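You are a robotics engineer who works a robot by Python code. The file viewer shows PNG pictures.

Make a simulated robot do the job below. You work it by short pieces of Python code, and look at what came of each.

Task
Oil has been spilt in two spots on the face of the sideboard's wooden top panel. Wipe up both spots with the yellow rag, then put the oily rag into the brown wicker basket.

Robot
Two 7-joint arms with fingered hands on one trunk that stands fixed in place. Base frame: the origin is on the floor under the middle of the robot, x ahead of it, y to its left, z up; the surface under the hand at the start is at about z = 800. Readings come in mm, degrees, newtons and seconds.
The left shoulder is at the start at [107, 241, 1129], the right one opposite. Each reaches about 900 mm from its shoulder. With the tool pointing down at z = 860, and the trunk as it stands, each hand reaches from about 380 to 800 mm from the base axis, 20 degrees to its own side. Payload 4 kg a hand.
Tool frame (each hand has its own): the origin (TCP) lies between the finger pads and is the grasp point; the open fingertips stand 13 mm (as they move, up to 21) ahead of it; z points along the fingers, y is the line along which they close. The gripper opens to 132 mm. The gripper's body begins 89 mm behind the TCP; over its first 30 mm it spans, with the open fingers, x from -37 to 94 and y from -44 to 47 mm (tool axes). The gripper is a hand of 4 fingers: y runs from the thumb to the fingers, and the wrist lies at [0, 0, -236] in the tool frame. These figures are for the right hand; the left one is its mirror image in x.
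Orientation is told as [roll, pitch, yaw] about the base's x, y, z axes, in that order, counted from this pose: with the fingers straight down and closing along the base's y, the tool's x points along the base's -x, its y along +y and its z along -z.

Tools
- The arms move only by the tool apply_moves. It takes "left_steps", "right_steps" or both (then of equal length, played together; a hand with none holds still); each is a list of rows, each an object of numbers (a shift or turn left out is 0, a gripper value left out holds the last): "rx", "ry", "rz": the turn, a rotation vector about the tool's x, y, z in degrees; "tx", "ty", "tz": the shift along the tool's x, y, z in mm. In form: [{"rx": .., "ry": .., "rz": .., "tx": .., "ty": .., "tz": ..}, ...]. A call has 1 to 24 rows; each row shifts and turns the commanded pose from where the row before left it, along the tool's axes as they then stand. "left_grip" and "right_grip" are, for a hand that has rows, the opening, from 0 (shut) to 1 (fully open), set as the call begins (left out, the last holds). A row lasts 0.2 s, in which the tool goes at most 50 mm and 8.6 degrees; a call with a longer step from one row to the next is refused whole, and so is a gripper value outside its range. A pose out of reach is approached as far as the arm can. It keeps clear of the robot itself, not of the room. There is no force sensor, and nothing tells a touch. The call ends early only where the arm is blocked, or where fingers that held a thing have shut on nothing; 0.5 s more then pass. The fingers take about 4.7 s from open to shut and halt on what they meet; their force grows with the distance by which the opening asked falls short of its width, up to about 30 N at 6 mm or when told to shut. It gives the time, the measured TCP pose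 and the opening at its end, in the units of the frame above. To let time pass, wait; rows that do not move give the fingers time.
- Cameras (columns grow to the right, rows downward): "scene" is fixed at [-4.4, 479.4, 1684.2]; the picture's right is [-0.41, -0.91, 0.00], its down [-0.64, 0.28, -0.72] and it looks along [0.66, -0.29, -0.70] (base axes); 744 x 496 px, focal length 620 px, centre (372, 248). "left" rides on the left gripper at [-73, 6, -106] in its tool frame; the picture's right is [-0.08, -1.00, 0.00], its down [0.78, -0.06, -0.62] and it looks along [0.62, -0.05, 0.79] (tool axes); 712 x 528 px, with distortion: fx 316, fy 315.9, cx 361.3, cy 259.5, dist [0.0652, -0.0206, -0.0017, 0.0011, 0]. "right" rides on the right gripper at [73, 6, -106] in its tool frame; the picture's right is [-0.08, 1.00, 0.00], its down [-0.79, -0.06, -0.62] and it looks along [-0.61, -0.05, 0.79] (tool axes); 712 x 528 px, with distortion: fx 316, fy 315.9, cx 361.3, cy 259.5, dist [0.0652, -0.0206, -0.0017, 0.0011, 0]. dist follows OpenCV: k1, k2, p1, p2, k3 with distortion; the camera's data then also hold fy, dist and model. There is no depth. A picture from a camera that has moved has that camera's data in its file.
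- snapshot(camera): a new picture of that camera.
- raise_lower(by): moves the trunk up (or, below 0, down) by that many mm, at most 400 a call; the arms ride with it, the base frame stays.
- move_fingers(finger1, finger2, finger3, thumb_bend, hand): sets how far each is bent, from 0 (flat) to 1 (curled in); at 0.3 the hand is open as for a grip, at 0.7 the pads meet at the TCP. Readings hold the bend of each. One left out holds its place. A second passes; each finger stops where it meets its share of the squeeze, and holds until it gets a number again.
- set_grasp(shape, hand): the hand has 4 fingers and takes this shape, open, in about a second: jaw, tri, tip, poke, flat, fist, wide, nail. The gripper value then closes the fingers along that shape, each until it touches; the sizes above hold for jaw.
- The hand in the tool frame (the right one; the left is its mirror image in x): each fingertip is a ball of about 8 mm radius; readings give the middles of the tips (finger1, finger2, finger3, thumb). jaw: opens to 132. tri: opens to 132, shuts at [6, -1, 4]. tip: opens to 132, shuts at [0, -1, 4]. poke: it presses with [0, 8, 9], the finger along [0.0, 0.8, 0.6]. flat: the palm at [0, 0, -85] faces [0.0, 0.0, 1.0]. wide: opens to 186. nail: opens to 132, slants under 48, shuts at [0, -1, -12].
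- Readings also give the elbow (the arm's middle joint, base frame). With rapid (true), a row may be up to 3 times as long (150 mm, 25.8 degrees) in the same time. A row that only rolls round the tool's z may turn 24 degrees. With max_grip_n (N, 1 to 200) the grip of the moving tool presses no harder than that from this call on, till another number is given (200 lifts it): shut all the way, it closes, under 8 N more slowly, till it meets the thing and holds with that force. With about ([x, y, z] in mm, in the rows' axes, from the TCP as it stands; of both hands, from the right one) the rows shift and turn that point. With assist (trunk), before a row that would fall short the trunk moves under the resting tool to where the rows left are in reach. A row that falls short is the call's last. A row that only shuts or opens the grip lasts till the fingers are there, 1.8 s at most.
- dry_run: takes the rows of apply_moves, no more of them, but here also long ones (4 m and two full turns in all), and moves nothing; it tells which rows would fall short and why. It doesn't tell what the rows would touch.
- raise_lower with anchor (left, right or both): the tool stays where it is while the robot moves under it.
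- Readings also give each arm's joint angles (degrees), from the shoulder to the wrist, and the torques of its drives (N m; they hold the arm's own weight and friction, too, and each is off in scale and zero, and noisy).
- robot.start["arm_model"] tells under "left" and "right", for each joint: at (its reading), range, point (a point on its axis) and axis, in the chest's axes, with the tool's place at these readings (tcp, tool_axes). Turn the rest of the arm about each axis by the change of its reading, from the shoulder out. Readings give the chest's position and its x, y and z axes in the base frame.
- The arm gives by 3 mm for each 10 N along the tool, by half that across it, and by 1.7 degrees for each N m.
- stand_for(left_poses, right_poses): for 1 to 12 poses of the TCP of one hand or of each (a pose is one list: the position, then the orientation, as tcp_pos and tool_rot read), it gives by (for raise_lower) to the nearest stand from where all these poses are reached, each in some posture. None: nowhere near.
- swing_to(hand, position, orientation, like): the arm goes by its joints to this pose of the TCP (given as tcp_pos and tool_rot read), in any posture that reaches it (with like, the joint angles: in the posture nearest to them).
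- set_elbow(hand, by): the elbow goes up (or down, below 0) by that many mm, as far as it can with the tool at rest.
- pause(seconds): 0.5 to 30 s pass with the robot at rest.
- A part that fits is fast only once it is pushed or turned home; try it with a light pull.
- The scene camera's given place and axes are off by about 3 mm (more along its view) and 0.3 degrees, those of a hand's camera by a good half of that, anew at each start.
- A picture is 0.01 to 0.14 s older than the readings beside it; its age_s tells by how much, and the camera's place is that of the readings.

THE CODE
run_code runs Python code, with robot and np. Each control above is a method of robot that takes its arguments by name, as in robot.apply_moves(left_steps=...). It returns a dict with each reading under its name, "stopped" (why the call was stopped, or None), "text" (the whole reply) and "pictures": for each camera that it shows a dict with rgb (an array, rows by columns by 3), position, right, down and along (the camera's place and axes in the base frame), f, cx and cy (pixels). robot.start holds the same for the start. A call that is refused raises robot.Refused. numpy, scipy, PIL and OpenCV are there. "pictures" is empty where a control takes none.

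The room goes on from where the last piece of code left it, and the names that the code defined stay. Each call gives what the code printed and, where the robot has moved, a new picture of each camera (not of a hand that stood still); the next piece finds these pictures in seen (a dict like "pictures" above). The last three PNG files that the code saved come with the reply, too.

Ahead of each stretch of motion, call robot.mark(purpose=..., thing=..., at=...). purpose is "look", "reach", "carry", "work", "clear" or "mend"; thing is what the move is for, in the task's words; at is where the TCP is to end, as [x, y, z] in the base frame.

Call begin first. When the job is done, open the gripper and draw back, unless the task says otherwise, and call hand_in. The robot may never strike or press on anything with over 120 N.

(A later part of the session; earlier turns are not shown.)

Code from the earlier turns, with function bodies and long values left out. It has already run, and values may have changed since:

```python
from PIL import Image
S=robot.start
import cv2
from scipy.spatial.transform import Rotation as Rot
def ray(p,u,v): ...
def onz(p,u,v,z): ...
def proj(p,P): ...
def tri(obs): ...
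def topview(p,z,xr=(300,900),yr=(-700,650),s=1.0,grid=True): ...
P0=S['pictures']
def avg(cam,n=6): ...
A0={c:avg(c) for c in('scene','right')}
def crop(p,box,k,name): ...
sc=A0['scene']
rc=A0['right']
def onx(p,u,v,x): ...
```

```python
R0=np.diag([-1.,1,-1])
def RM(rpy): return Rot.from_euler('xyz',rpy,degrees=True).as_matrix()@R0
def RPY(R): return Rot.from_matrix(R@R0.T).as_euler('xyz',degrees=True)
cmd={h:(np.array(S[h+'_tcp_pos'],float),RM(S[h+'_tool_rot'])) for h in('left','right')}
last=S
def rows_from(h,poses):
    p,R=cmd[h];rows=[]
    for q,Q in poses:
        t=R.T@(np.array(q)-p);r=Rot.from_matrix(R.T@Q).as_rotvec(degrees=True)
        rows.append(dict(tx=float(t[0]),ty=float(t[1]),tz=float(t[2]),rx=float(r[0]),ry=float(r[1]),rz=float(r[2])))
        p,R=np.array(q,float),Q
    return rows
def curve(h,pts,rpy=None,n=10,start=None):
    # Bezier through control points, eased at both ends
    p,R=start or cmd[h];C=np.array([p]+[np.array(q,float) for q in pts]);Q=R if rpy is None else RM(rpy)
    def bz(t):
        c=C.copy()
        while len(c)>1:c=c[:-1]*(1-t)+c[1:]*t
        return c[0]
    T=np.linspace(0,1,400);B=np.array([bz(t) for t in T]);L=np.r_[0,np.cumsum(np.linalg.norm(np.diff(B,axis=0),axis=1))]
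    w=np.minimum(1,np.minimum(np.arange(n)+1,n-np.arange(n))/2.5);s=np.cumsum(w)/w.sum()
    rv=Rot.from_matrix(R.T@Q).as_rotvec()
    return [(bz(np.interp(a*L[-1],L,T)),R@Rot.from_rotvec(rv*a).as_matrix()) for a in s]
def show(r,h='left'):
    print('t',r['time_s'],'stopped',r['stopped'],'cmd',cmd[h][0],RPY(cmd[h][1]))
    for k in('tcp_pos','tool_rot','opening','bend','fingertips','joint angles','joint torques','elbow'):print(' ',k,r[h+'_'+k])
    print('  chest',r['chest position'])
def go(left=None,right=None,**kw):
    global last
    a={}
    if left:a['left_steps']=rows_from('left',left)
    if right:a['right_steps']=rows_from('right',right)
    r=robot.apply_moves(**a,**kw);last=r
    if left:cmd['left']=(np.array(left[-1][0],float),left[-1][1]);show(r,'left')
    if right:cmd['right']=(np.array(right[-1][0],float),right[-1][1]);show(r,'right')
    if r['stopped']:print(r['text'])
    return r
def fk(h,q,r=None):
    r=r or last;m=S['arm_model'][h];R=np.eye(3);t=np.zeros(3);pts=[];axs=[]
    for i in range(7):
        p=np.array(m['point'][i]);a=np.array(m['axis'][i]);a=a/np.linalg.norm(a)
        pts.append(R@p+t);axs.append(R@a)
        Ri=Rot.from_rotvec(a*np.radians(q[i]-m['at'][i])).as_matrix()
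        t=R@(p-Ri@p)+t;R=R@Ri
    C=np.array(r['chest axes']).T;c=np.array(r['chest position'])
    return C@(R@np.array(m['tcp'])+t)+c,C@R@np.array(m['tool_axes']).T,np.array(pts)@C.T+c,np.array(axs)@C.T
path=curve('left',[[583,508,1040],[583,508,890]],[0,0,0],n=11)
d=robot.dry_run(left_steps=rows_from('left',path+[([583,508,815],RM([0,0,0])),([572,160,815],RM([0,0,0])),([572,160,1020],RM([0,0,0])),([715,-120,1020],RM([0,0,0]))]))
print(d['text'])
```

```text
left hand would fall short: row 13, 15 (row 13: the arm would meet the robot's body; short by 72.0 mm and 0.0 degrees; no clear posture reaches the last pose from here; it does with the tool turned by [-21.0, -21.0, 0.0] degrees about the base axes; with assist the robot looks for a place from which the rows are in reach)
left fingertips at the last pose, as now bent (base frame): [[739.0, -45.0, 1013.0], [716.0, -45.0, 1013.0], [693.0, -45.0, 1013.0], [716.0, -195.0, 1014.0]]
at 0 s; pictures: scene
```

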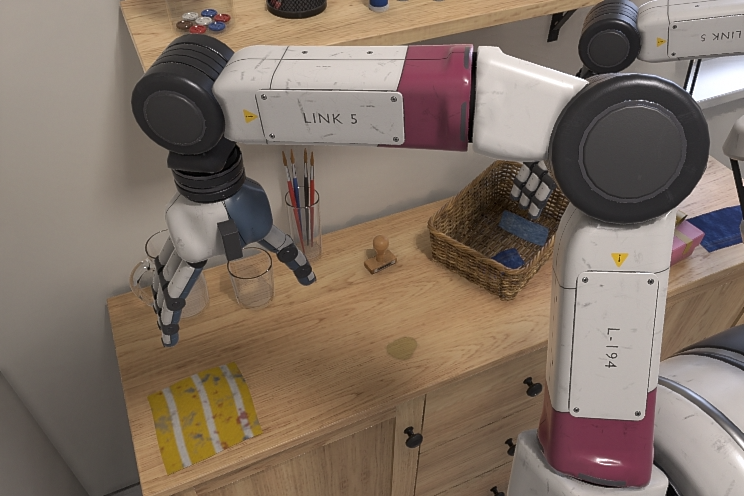

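```python
from scipy.optimize import least_squares
def swivel(pts):
    s,e,w=pts[1],pts[3],pts[5];a=(w-s)/np.linalg.norm(w-s);up=np.array([0,0,1.])-a*a[2];up/=np.linalg.norm(up);lf=np.cross(up,a)
    return np.degrees(np.arctan2((e-s)@lf,(e-s)@up))
def ik(h,p,R,sw,q0):
    rg=np.array(S['arm_model'][h]['range'])
    def f(q):
        P,Q,pts,_=fk(h,q);return np.r_[P-p,Rot.from_matrix(Q@R.T).as_rotvec(degrees=True)*3,((swivel(pts)-sw+180)%360-180)*0.3]
    s=least_squares(f,np.clip(q0,rg[:,0]+.1,rg[:,1]-.1),bounds=(rg[:,0],rg[:,1]));return s.x,np.linalg.norm(s.fun[:6]),fk(h,s.x)[2]
q0=np.array(S['left_joint angles']);print(fk('left',q0)[0],swivel(fk('left',q0)[2]),swivel(fk('right',S['right_joint angles'])[2]))
for p in([583,508,890],[583,508,815],[572,160,815],[715,-110,1000]):
    q=q0;print(p)
    for sw in(-30,0,20,40,60,80,100,120):
        q,e,pts=ik('left',np.array(p),RM([0,0,0]),sw,q);print('  ',sw,q,round(e,1),pts[3])
```

```text
[ 440.   433.  1198.7] -36.796719926385784 -33.600831743324605
[583, 508, 890]
   -30 [135.3   6.6 -40.4  80.1  37.9 -54.5  36.6] 0.0 [ 405.8  300.6 1290.5]
   0 [144.8  22.6 -19.1  80.1  -0.  -48.   60.7] 0.0 [ 359.8  383.  1315.8]
   20 [147.6  34.7  -4.7  80.1 -26.1 -51.   77.8] 0.0 [ 328.3  439.2 1304.4]
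   40 [146.6  47.   11.7  80.1 -48.5 -59.1  90.7] 0.0 [ 300.5  488.7 1271.6]
   60 [138.7  58.4  33.8  80.1 -66.8 -70.4  98.6] 0.0 [ 279.8  525.3 1221.5]
   80 [118.   66.3  68.1  80.1 -82.6 -83.2 102.1] 0.0 [ 268.7  544.8 1159.9]
   100 [ 87.   66.3 112.4  80.1 -97.6 -96.5 102.1] 0.0 [ 268.5  544.7 1094.4]
   120 [  66.4   58.3  146.5   80.1 -113.4 -109.3   98.5] 0.0 [ 279.3  525.1 1032.9]
[583, 508, 815]
   -30 [127.4   8.9 -36.9  78.5  41.7 -48.1  34.6] 0.0 [ 423.6  312.9 1245.9]
   0 [135.8  25.2 -15.4  78.4  -0.  -41.   60.7] 0.0 [ 381.5  395.1 1270.4]
   20 [137.7  37.2  -0.5  78.4 -29.  -44.3  79.5] 0.0 [ 349.3  449.5 1259.4]
   40 [135.3  49.2  17.1  78.4 -52.9 -52.9  92.6] 0.0 [ 318.3  495.8 1227.6]
   60 [125.1  59.8  41.4  78.4 -71.8 -64.5  99.7] 0.0 [ 292.1  528.4 1178.9]
   80 [102.   66.1  78.   78.4 -87.7 -77.4 102.1] 0.0 [ 274.1  543.4 1119.3]
   100 [  73.3   64.1  120.    78.4 -102.8  -90.4  100.9] 0.0 [ 266.3  539.  1055.7]
   120 [  58.    56.9  147.    78.4 -116.1 -101.    97.2] 0.1 [ 268.6  520.2 1004.2]
[572, 160, 815]
   -30 [140.5 -23.   -8.3  98.4  38.2 -34.6  70.5] 0.2 [ 377.5  111.7 1298.5]
   0 [140.8  -7.9   6.1  98.4  -0.  -29.1 100. ] 0.0 [ 393.9  191.4 1313.3]
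   20 [137.6   6.3  19.8  98.4 -36.9 -34.2 128.5] 0.0 [ 405.3  269.  1299.6]
   40 [130.7  19.2  35.1  98.4 -61.6 -46.2 144.3] 0.0 [ 411.   338.1 1260.3]
   60 [119.5  29.6  53.5  98.4 -78.1 -60.9 151. ] 0.0 [ 410.2  390.2 1200. ]
   80 [103.9  35.9  75.8  98.4 -91.1 -76.5 152.5] 0.0 [ 403.1  419.2 1126.1]
   100 [  85.9   36.4  100.3   98.4 -103.4  -92.   150.6] 0.0 [ 390.5  421.4 1047.5]
   120 [  69.6   31.   123.1   98.4 -116.8 -106.7  145.1] 0.0 [374.  396.6 973.6]
[715, -110, 1000]
   -30 [122.8 -23.   36.7  22.  -26.4 -80.7 124.6] 30.2 [ 406.3   91.  1210.9]
   0 [121.2 -23.   42.3  19.8 -33.  -82.5 125.3] 29.4 [ 407.    88.9 1204. ]
   20 [119.8 -23.   48.2  18.1 -39.7 -84.  125.8] 28.9 [ 407.3   86.9 1198.4]
   40 [118.  -23.   57.   16.2 -49.4 -85.9 126.3] 28.4 [ 407.3   84.2 1192.4]
   60 [115.9 -23.   69.9  14.5 -63.3 -88.  126.7] 28.2 [ 406.9   81.4 1187.1]
   80 [113.7 -23.   86.1  13.7 -80.4 -90.3 127. ] 28.1 [ 406.8   79.8 1183.5]
   100 [111.5 -23.  102.9  14.  -98.  -92.5 127.2] 28.1 [ 407.6   80.5 1180.5]
   120 [ 109.3  -23.   117.5   15.3 -113.3  -94.6  127.2] 28.3 [ 409.6   82.9 1176.4]
at 0 s; pictures: none, as the robot has not moved
```

```python
qg,e,pts=ik('left',np.array([583,508,910]),RM([0,0,0]),50,np.array([143,53,22,80,-58,-65,95.]))
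print(qg,e)
for a in np.linspace(0,1,9):
    P,Q,pts,_=fk('left',q0+(qg-q0)*a);print(round(a,2),P,RPY(Q),'wrist',pts[5],'elbow',pts[3])
print(robot.stand_for(left_poses=[[583,508,810,0,0,0],[572,160,810,0,0,0],[715,-115,1000,-20,-20,0]])['text'])
```

```text
[146.6  52.3  20.5  80.  -56.8 -66.2  94.6] 2.681617157458747e-13
0.0 [ 440.   433.  1198.7] [ 0.  -0.1 -0. ] wrist [ 439.5  432.8 1435.1] elbow [ 255.6  173.1 1431.6]
0.12 [ 441.5  448.4 1140.7] [-1.7 10.8 -0.5] wrist [ 485.6  454.8 1372.9] elbow [ 277.   220.7 1427.4]
0.25 [ 445.7  459.7 1088.7] [-2.4 18.5 -2.6] wrist [ 521.1  466.1 1312.6] elbow [ 294.6  267.9 1416.3]
0.38 [ 455.1  467.3 1041.5] [-2.6 22.9 -5.4] wrist [ 547.5  469.4 1259.1] elbow [ 307.6  314.  1399.2]
0.5 [471.  471.9 999.1] [-2.5 23.7 -8. ] wrist [ 566.3  468.8 1215.4] elbow [ 315.4  358.4 1377.1]
0.62 [493.2 474.7 962.8] [-1.9 21.2 -9.3] wrist [ 578.9  468.6 1183. ] elbow [ 317.3  400.4 1350.9]
0.75 [520.9 478.5 934.7] [-1.  16.  -8.6] wrist [ 586.1  472.9 1161.8] elbow [ 313.   439.4 1321.8]
0.88 [552.  487.9 916.8] [-0.2  8.7 -5.6] wrist [ 587.8  485.3 1150.4] elbow [ 302.3  475.  1290.8]
1.0 [583. 508. 910.] [-0.  0. -0.] wrist [ 583.   508.  1146.4] elbow [ 285.2  506.6 1258.8]
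by: 0.0
at 0 s; pictures: scene
```

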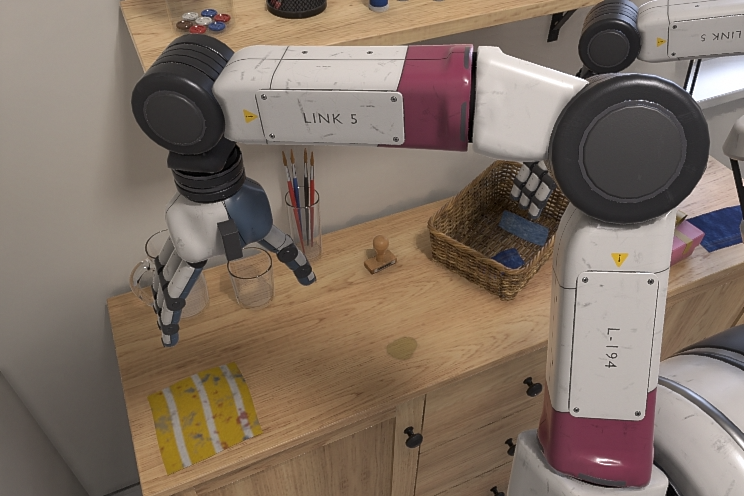

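```python
robot.mark(purpose='reach',thing='yellow rag',at=[583,508,812])
r=robot.swing_to(hand='left',position=[583,508,910],orientation=[0,0,0],like=[float(x) for x in qg]);last=r
cmd['left']=(np.array([583,508,910.]),RM([0,0,0]));show(r)
```

```text
t 2.6 stopped None cmd [583. 508. 910.] [0. 0. 0.]
  tcp_pos [582.4, 508.2, 910.0]
  tool_rot [-0.1, 0.1, 0.2]
  opening 131.8
  bend [0.3, 0.3, 0.3, 0.3]
  fingertips [[-22.9, 73.6, 5.9], [-0.2, 74.3, 4.6], [22.7, 74.1, 4.6], [-0.7, -76.2, 3.2]]
  joint angles [147.3, 50.0, 16.9, 79.5, -53.1, -64.3, 92.9]
  joint torques [15.52, -8.76, 5.95, -4.44, -0.09, 0.09, -0.06]
  elbow [289.7, 500.8, 1268.5]
  chest [88.2, 0.6, 1132.9]
at 3 s; pictures: scene, left
```

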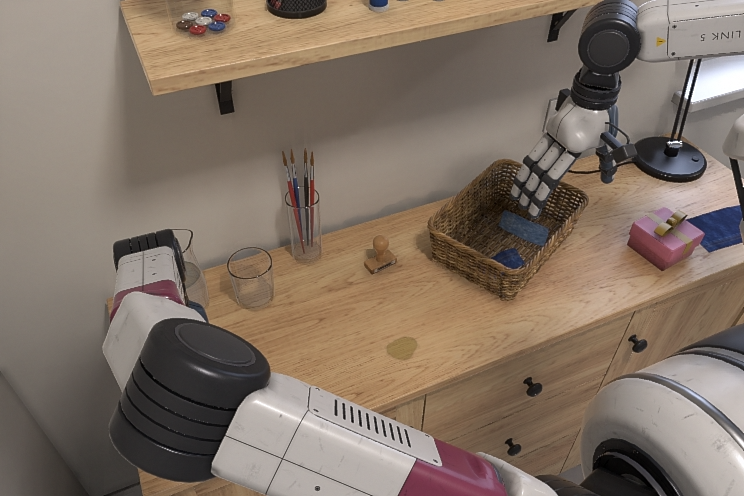

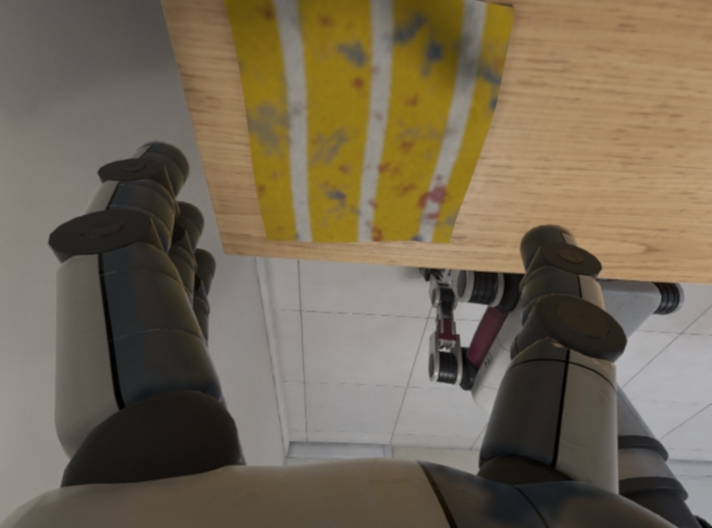

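```python
A1={c:avg(c) for c in('scene','right','left')}
Image.fromarray(topview(A1['scene'],805,xr=(440,960),yr=(-820,0),s=2)).save('t1.png')
Image.fromarray(topview(A1['scene'],805,xr=(440,960),yr=(-150,670),s=2)).save('t2.png')
Image.fromarray(topview(A1['right'],803,xr=(440,960),yr=(-820,500),s=1.3)).save('t3.png')
```

```text
at 3 s; pictures: t1.png, t2.png, t3.png
```

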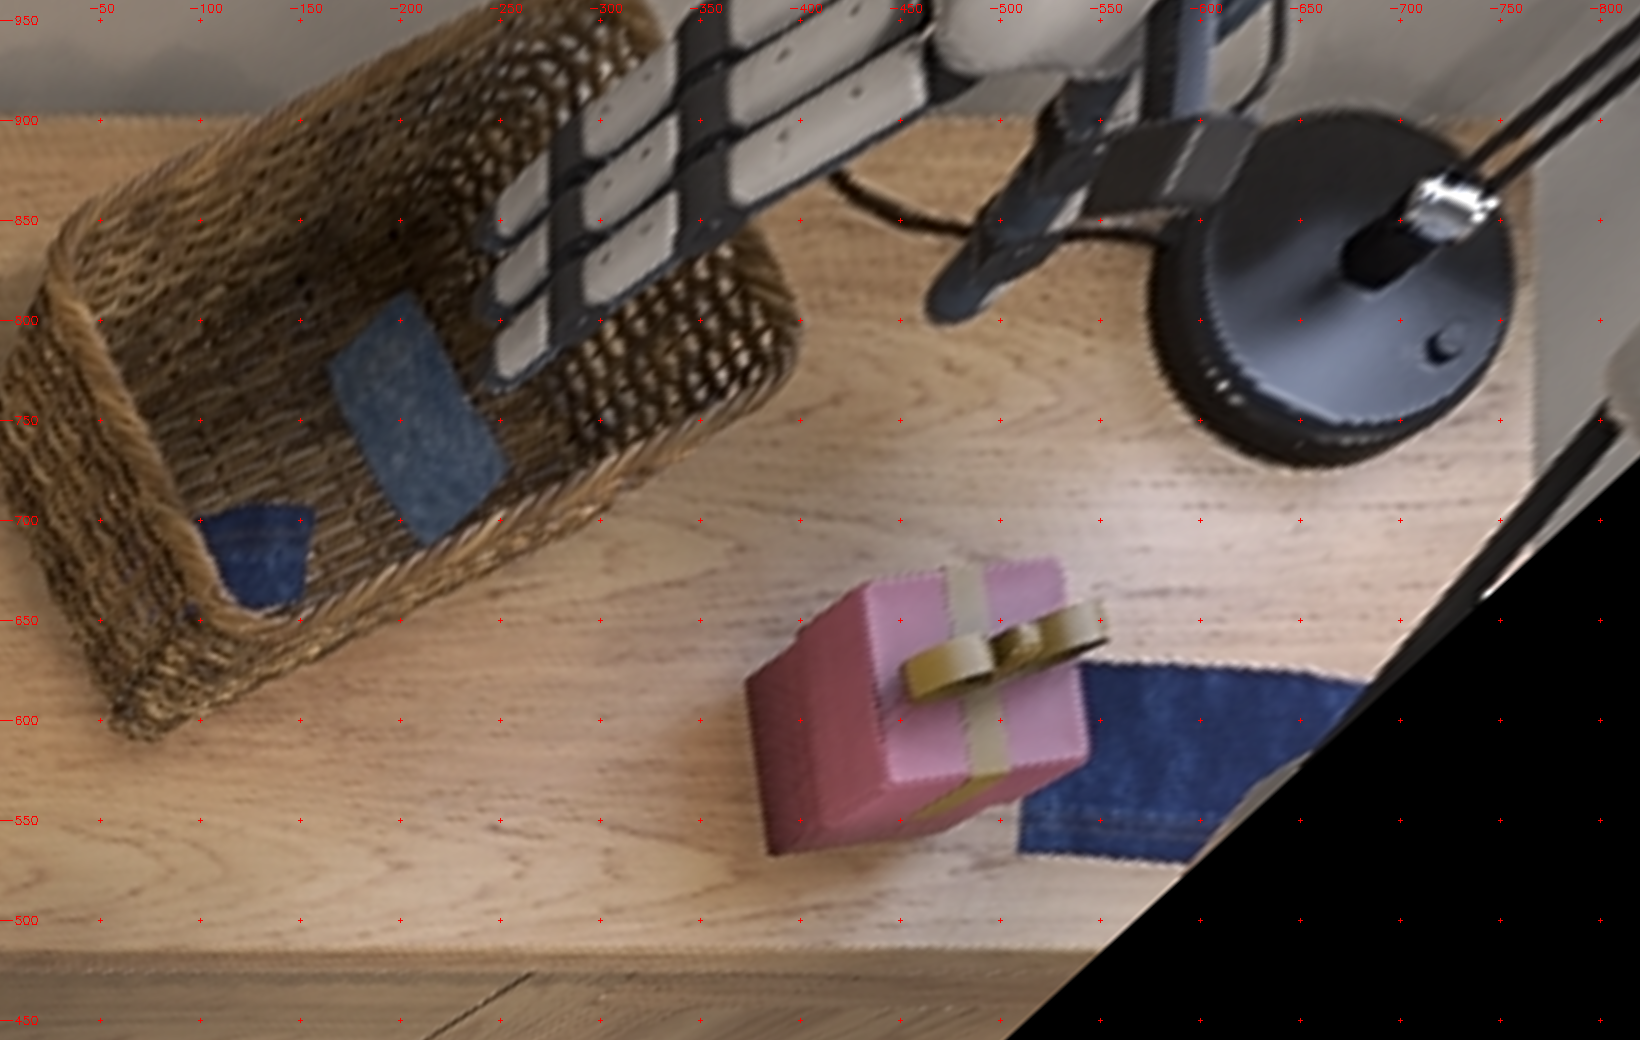

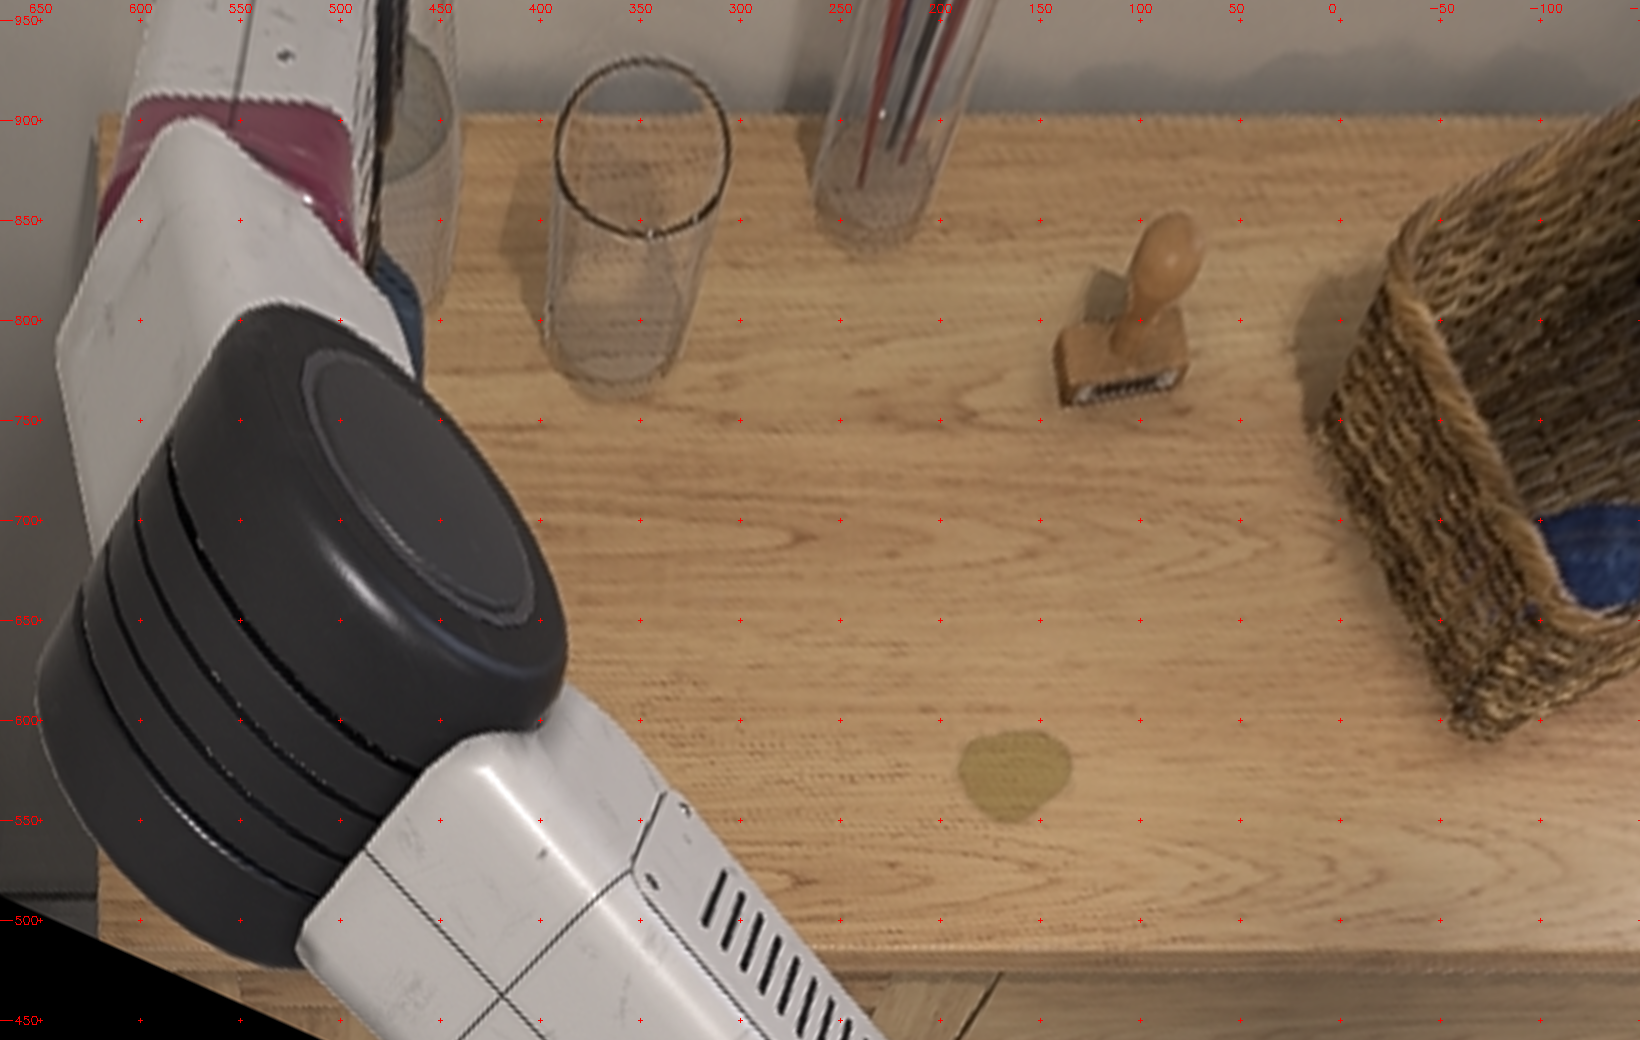

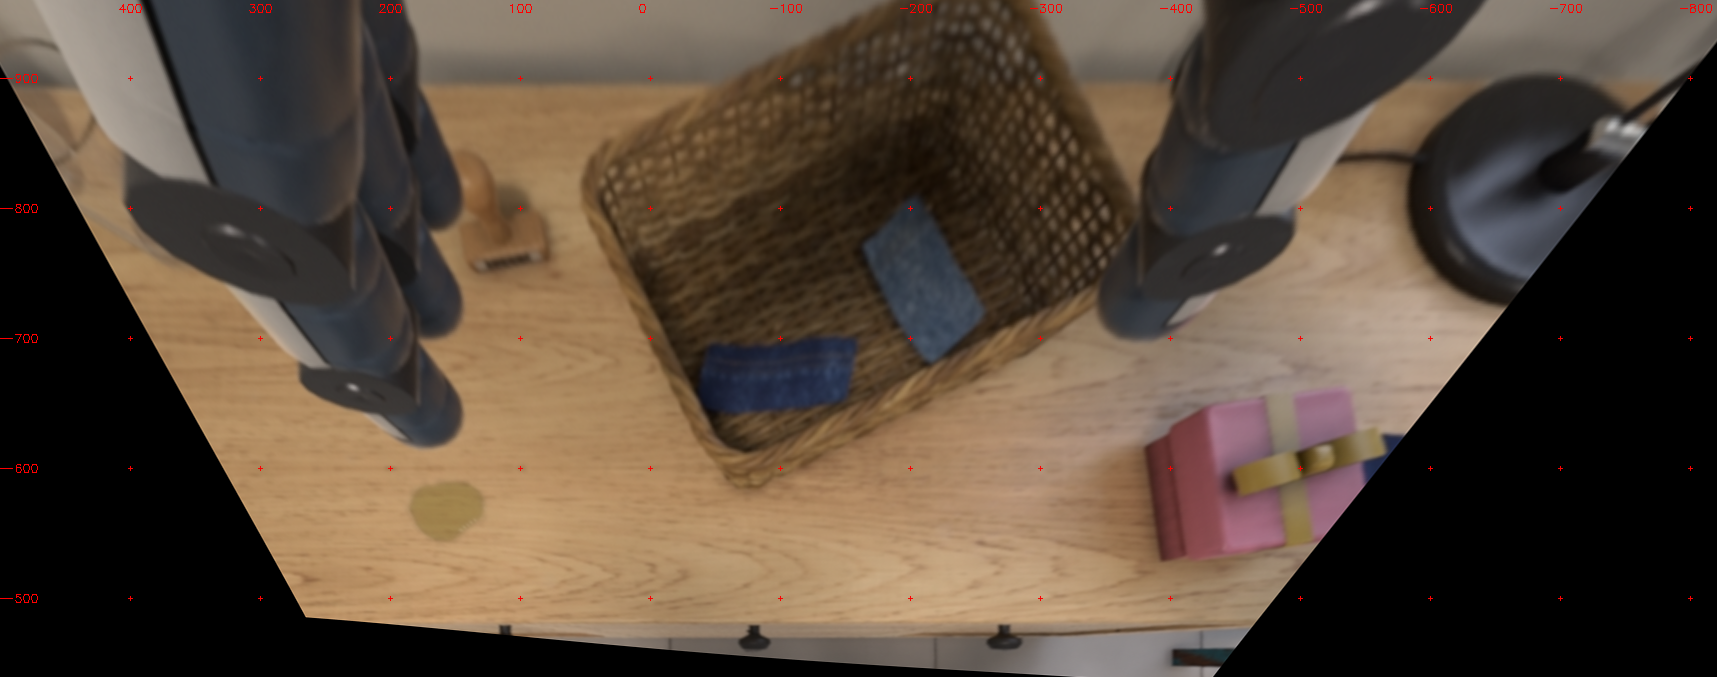

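```python
def oilmap(p,sig=0.8):
    a=cv2.GaussianBlur(p['rgb'].astype('f4'),(0,0),sig)+2
    l=np.log(a)
    return (l[...,1]-l[...,0])-0.42*(l[...,2]-l[...,0])
def vis(m,lo,hi): return cv2.applyColorMap(np.clip((m-lo)/(hi-lo)*255,0,255).astype('u1'),cv2.COLORMAP_VIRIDIS)[...,::-1]
for n,p in(('o1',A1['scene']),('o2',A1['right']),('o3',A0['scene'])):
    m=oilmap(p);Image.fromarray(vis(m,-0.05,0.2)).resize((m.shape[1]*2,m.shape[0]*2),Image.BICUBIC).save(n+'.png')
a=A1['scene']['rgb']
for n,(u,v) in dict(spot=(402,348),wood=(430,340),basksh=(424,240),stampsh=(369,254),glasssh=(226,280)).items():print(n,a[v-1:v+2,u-1:u+2].mean((0,1)),round(float(oilmap(A1['scene'])[v,u]),3))
```

```text
spot [149.6 121.9  75.4] 0.079
wood [184.7 151.1 111.2] 0.012
basksh [105.7  83.7  59.6] 0.007
stampsh [100.9  81.   58.1] 0.011
glasssh [125.   96.6  69.2] -0.012
at 3 s; pictures: o1.png, o2.png, o3.png
```

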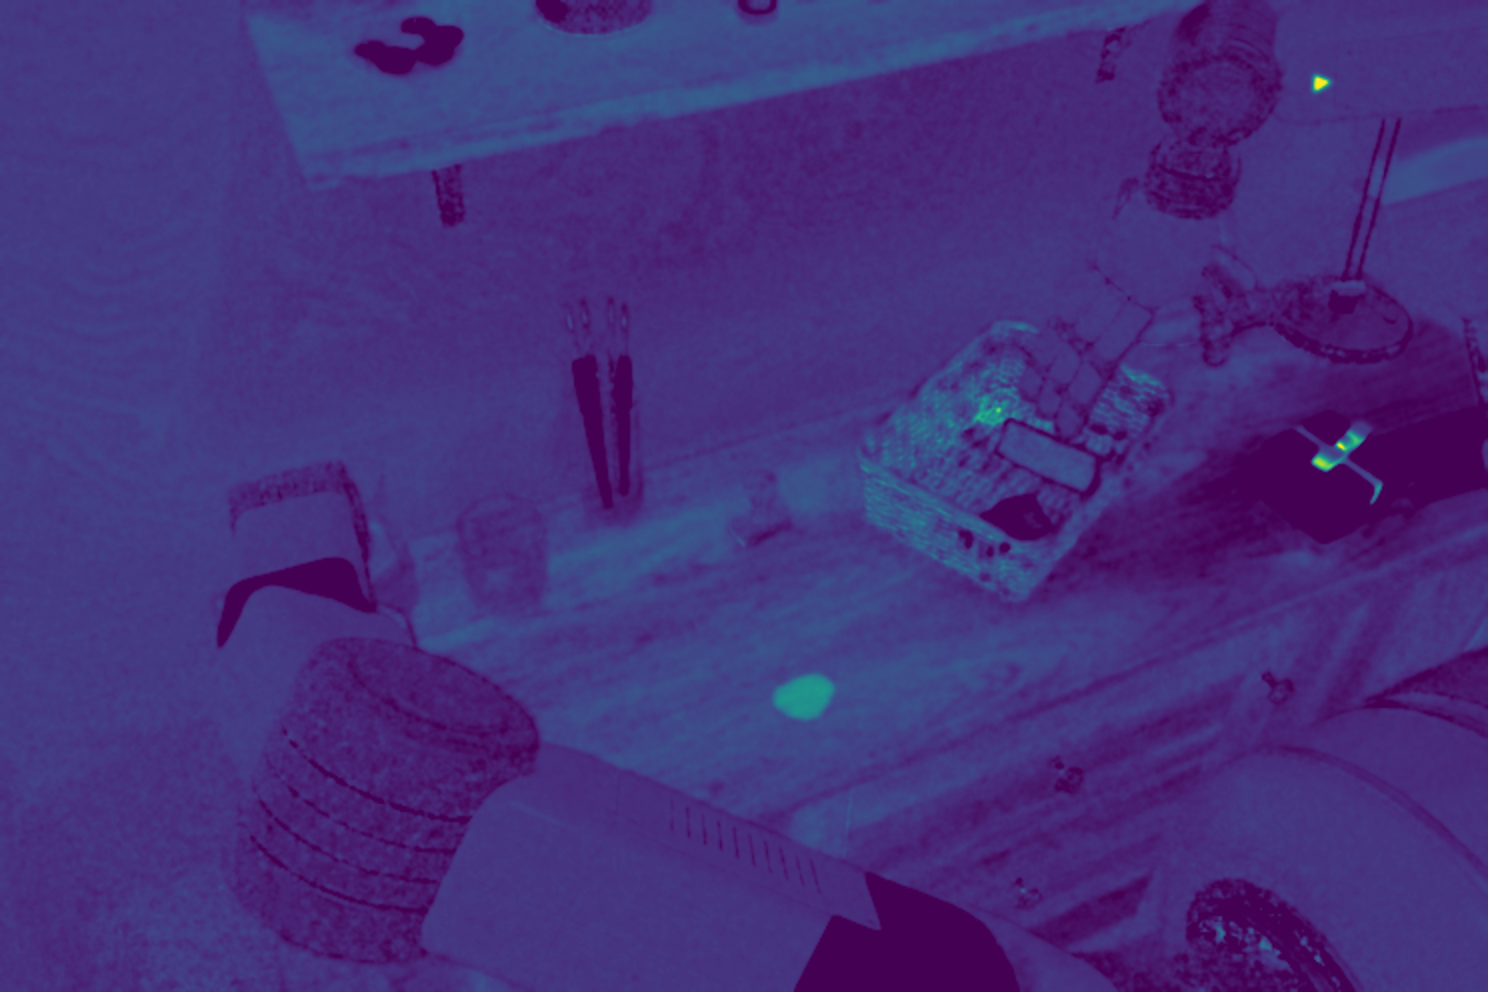

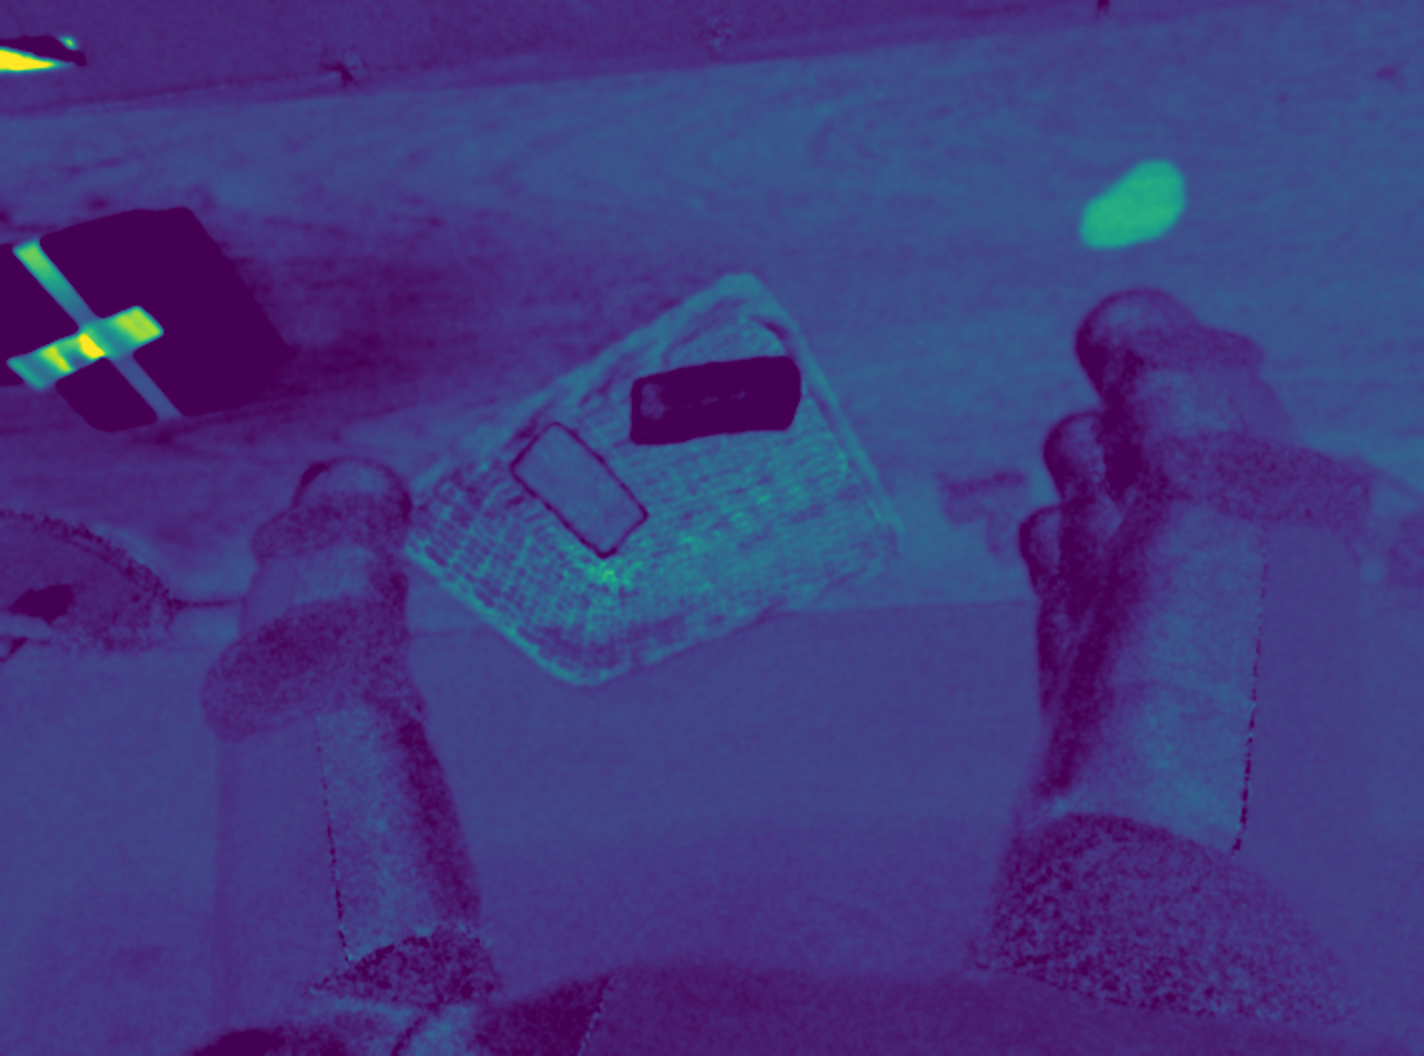

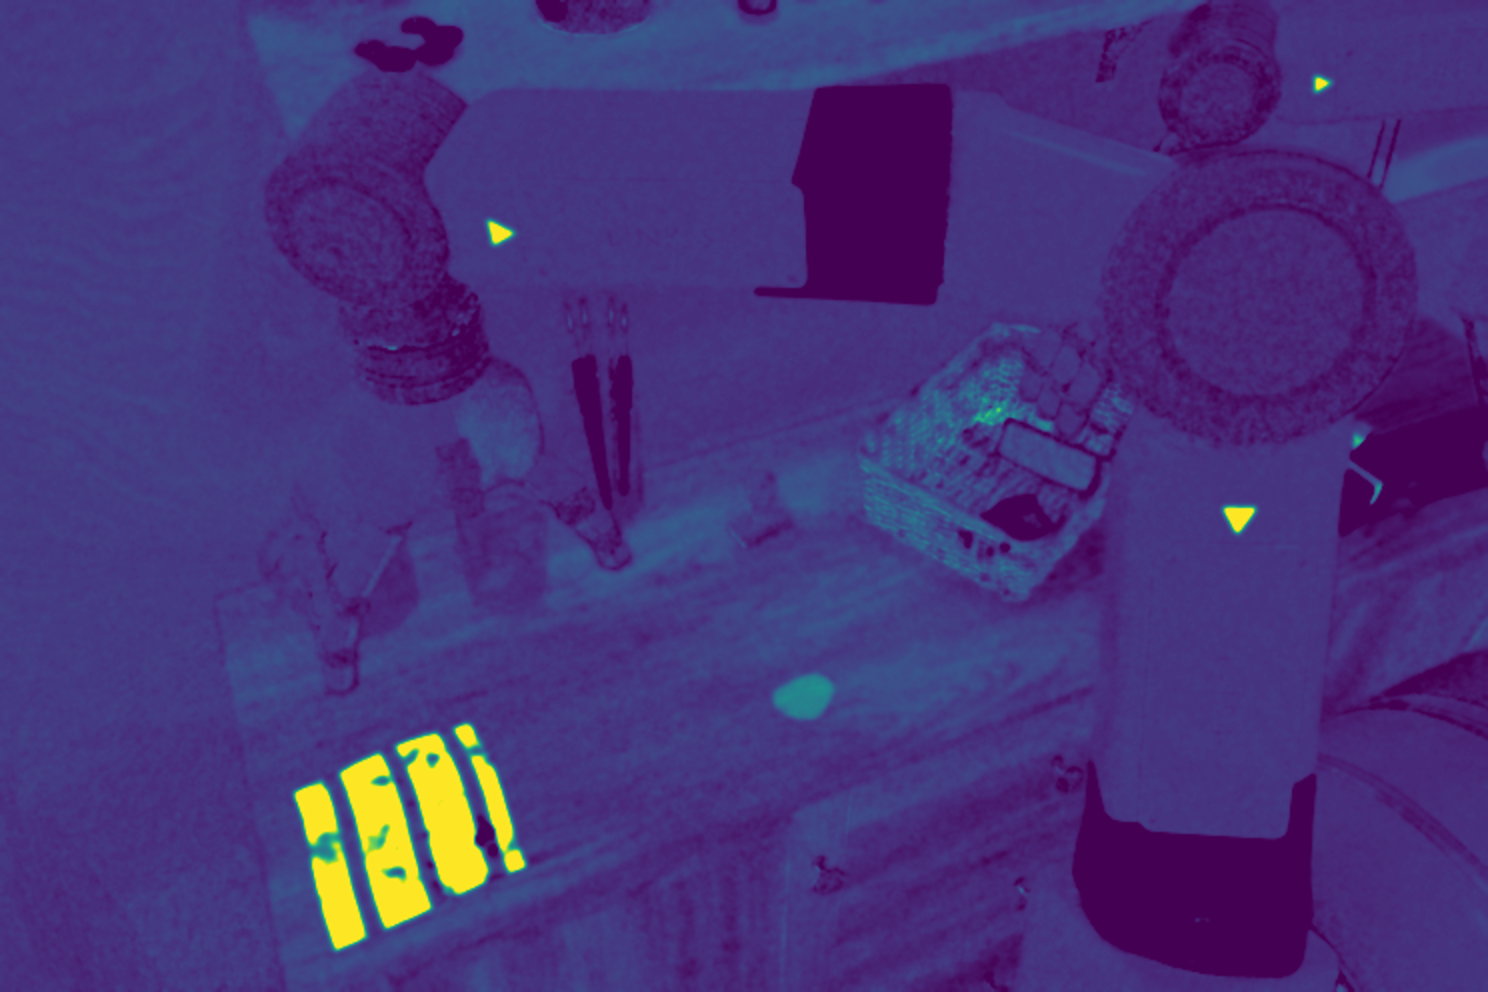

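```python
L0=P0['left'];L1=A1['left']
def hp(im,s=6):
    g=np.log(im.astype('f4').mean(2)+5);return cv2.GaussianBlur(g,(0,0),1.5)-cv2.GaussianBlur(g,(0,0),s*2)
def sweep(pa,pb,xr,yr,zs,s=2,m=12):
    for z in zs:
        a=hp(topview(pa,z,xr,yr,s,False));b=hp(topview(pb,z,(xr[0]-m,xr[1]+m),(yr[0]-m,yr[1]+m),s,False))
        c=cv2.matchTemplate(b,a,cv2.TM_CCOEFF_NORMED);_,mx,_,l=cv2.minMaxLoc(c)
        print(z,'ncc0 %.2f best %.2f'%(c[m*s,m*s],mx),'b-a dx',m-l[1]/s,'dy',m-l[0]/s)
print('L0-L1');sweep(L0,L1,(486,514),(230,420),range(792,816,4))
print('corner',tri([(L0,217.5,19.5),(L1,224,253.5)]))
print('L1-scene wood');sweep(L1,A0['scene'],(530,630),(310,420),(798,804,810))
print('L1-scene rag');sweep(L1,A0['scene'],(520,640),(440,570),(798,804,810,816))
print('R-scene');sweep(A1['right'],A1['scene'],(495,610),(0,260),(798,804,810))
Image.fromarray(np.vstack([topview(L1,802,(460,680),(250,650),3),topview(L0,802,(460,540),(250,650),3)])).save('t1.png')
Image.fromarray(topview(A0['scene'],802,(460,680),(250,650),3)).save('t2.png')
```

```text
L0-L1
792 ncc0 -0.03 best 0.16 b-a dx -4.5 dy -7.0
796 ncc0 0.09 best 0.17 b-a dx -2.0 dy -1.5
800 ncc0 0.15 best 0.17 b-a dx 1.0 dy 1.0
804 ncc0 0.06 best 0.18 b-a dx 3.5 dy 4.0
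808 ncc0 0.02 best 0.18 b-a dx 6.5 dy 6.5
812 ncc0 -0.07 best 0.18 b-a dx 9.0 dy 10.0
corner (array([481.7, 618.6, 796.4]), [0.8, 0.8])
L1-scene wood
798 ncc0 -0.03 best 0.50 b-a dx 9.0 dy 3.0
804 ncc0 0.05 best 0.28 b-a dx 2.5 dy -1.0
810 ncc0 -0.06 best 0.13 b-a dx -4.0 dy -4.0
L1-scene rag
798 ncc0 0.49 best 0.97 b-a dx 10.0 dy 2.5
804 ncc0 0.63 best 0.94 b-a dx 4.0 dy 2.0
810 ncc0 0.69 best 0.82 b-a dx -2.5 dy 1.5
816 ncc0 0.49 best 0.66 b-a dx -10.0 dy 1.0
R-scene
798 ncc0 -0.12 best 0.92 b-a dx 8.0 dy 1.0
804 ncc0 -0.17 best 0.91 b-a dx 5.5 dy 6.5
810 ncc0 -0.07 best 0.86 b-a dx 3.0 dy 12.0
at 3 s; pictures: t1.png, t2.png
```

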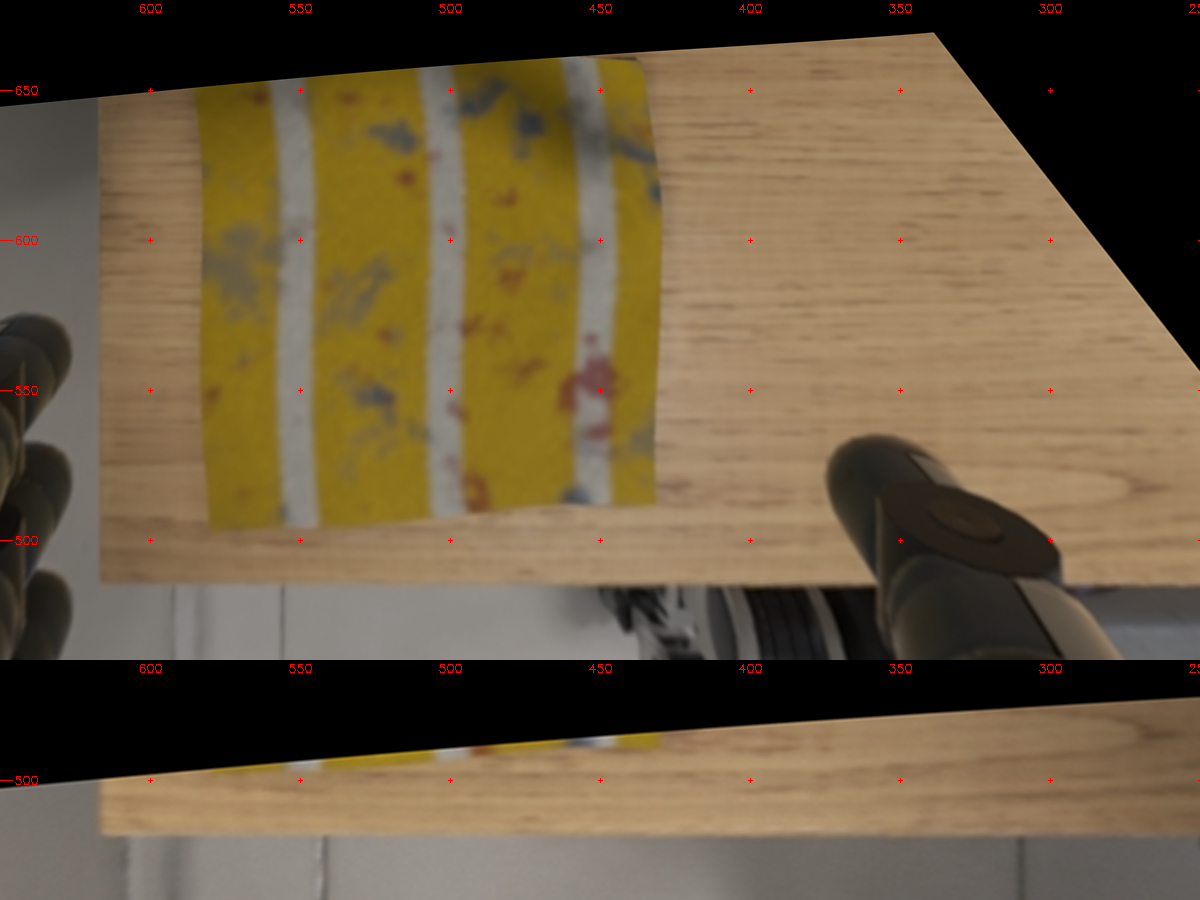

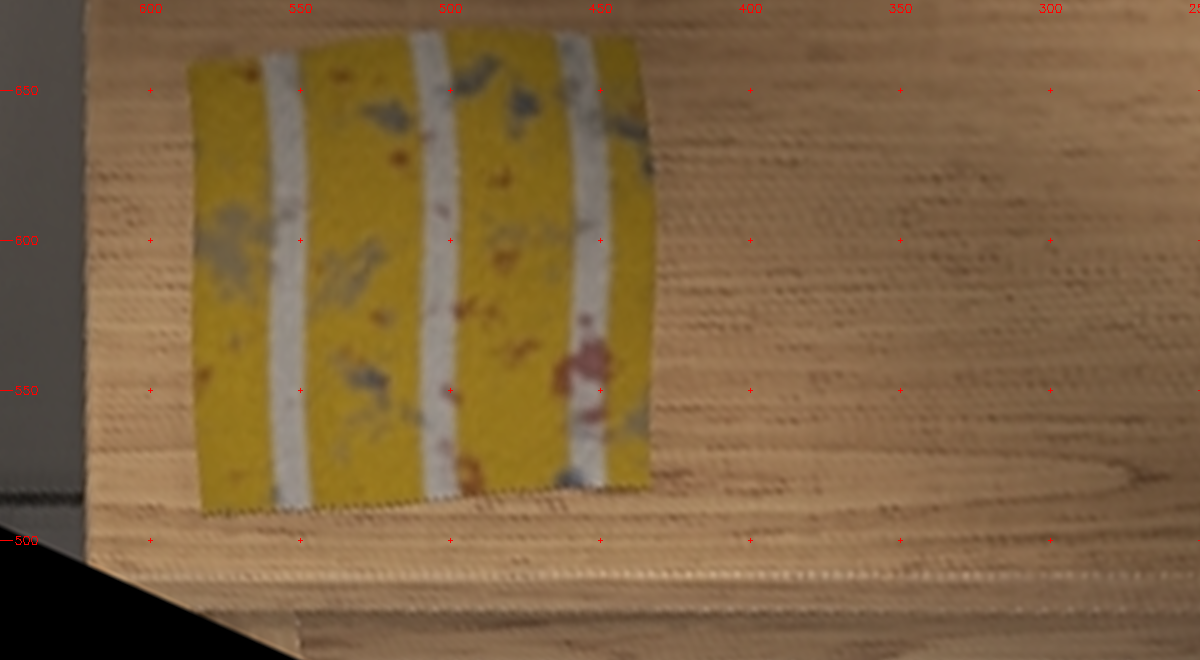

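```python
ZT=798
r=go(left=curve('left',[[582,507,817.5]],[0,0,0],n=12),left_grip=0.52)
```

```text
t 5.3 stopped None cmd [582.  507.  817.5] [0. 0. 0.]
  tcp_pos [583.8, 506.6, 817.6]
  tool_rot [-0.1, 0.1, 0.1]
  opening 68.4
  bend [0.5, 0.5, 0.5, 0.49]
  fingertips [[-22.6, 42.2, 4.6], [0.3, 42.4, 5.0], [23.1, 42.1, 5.6], [0.2, -45.0, 2.9]]
  joint angles [136.0, 49.8, 17.7, 78.8, -53.7, -53.8, 93.1]
  joint torques [17.28, -5.97, 4.69, -3.94, -0.16, 0.06, 0.02]
  elbow [315.7, 498.8, 1226.3]
  chest [89.8, -0.4, 1131.2]
at 5 s; pictures: scene, left
```

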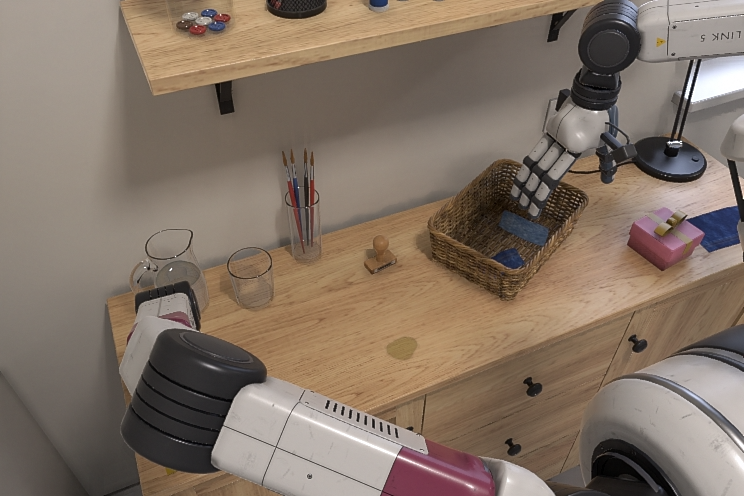

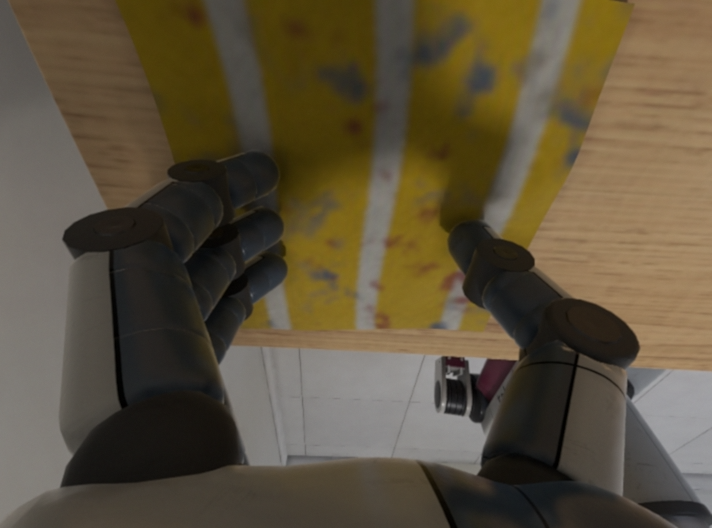

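```python
L2=avg('left',3)
print('wood');sweep(L1,L2,(590,645),(395,425),range(794,806,2),s=4,m=8)
print('rag R');sweep(L1,L2,(600,650),(425,470),range(794,806,2),s=4,m=8)
print('rag L');sweep(L1,L2,(615,645),(540,590),range(794,806,2),s=4,m=8)
print('rag near');sweep(L1,L2,(500,565),(475,535),range(794,806,2),s=4,m=8)
def tipsw(r,h='left'):
    return np.array(r[h+'_fingertips'])@RM(r[h+'_tool_rot']).T+np.array(r[h+'_tcp_pos'])
im=cv2.resize(L2['rgb'],None,fx=2,fy=2,interpolation=cv2.INTER_CUBIC);im=np.clip(im*1.6,0,255).astype('u1')
for t in tipsw(last):
    u=proj(L2,t)[0];rad=316*8/((t-L2['position'])@L2['along']);cv2.circle(im,tuple((u*2).astype(int)),int(rad*2),(255,0,0),1)
Image.fromarray(im).save('c1.png');print(tipsw(last))
```

```text
wood
794 ncc0 -0.15 best 0.60 b-a dx 1.75 dy 2.5
796 ncc0 -0.18 best 0.56 b-a dx 1.75 dy 3.75
798 ncc0 -0.12 best 0.49 b-a dx 2.0 dy 5.25
800 ncc0 -0.06 best 0.41 b-a dx 2.25 dy 6.5
802 ncc0 -0.07 best 0.31 b-a dx 2.25 dy 7.75
804 ncc0 -0.11 best 0.23 b-a dx 2.5 dy 7.75
rag R
794 ncc0 0.24 best 0.84 b-a dx 1.75 dy -2.25
796 ncc0 0.37 best 0.87 b-a dx 2.0 dy -1.5
798 ncc0 0.55 best 0.89 b-a dx 2.0 dy -1.0
800 ncc0 0.67 best 0.90 b-a dx 2.25 dy -0.5
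802 ncc0 0.74 best 0.90 b-a dx 2.25 dy 0.0
804 ncc0 0.72 best 0.90 b-a dx 2.5 dy 0.5
rag L
794 ncc0 0.80 best 0.87 b-a dx 1.0 dy 0.75
796 ncc0 0.84 best 0.88 b-a dx 1.25 dy 0.25
798 ncc0 0.83 best 0.87 b-a dx 1.25 dy -0.25
800 ncc0 0.77 best 0.87 b-a dx 1.5 dy -0.5
802 ncc0 0.66 best 0.86 b-a dx 1.5 dy -1.0
804 ncc0 0.54 best 0.84 b-a dx -1.75 dy -1.5
rag near
794 ncc0 0.90 best 0.95 b-a dx -0.5 dy -0.5
796 ncc0 0.89 best 0.95 b-a dx 0.5 dy -0.5
798 ncc0 0.78 best 0.94 b-a dx 1.5 dy -0.5
800 ncc0 0.62 best 0.95 b-a dx 2.25 dy -0.25
802 ncc0 0.46 best 0.95 b-a dx 3.25 dy -0.25
804 ncc0 0.40 best 0.94 b-a dx 4.25 dy -0.25
[[606.3 548.8 812.9]
 [583.4 549.  812.5]
 [560.6 548.6 812. ]
 [583.7 461.6 814.8]]
at 5 s; pictures: c1.png
```

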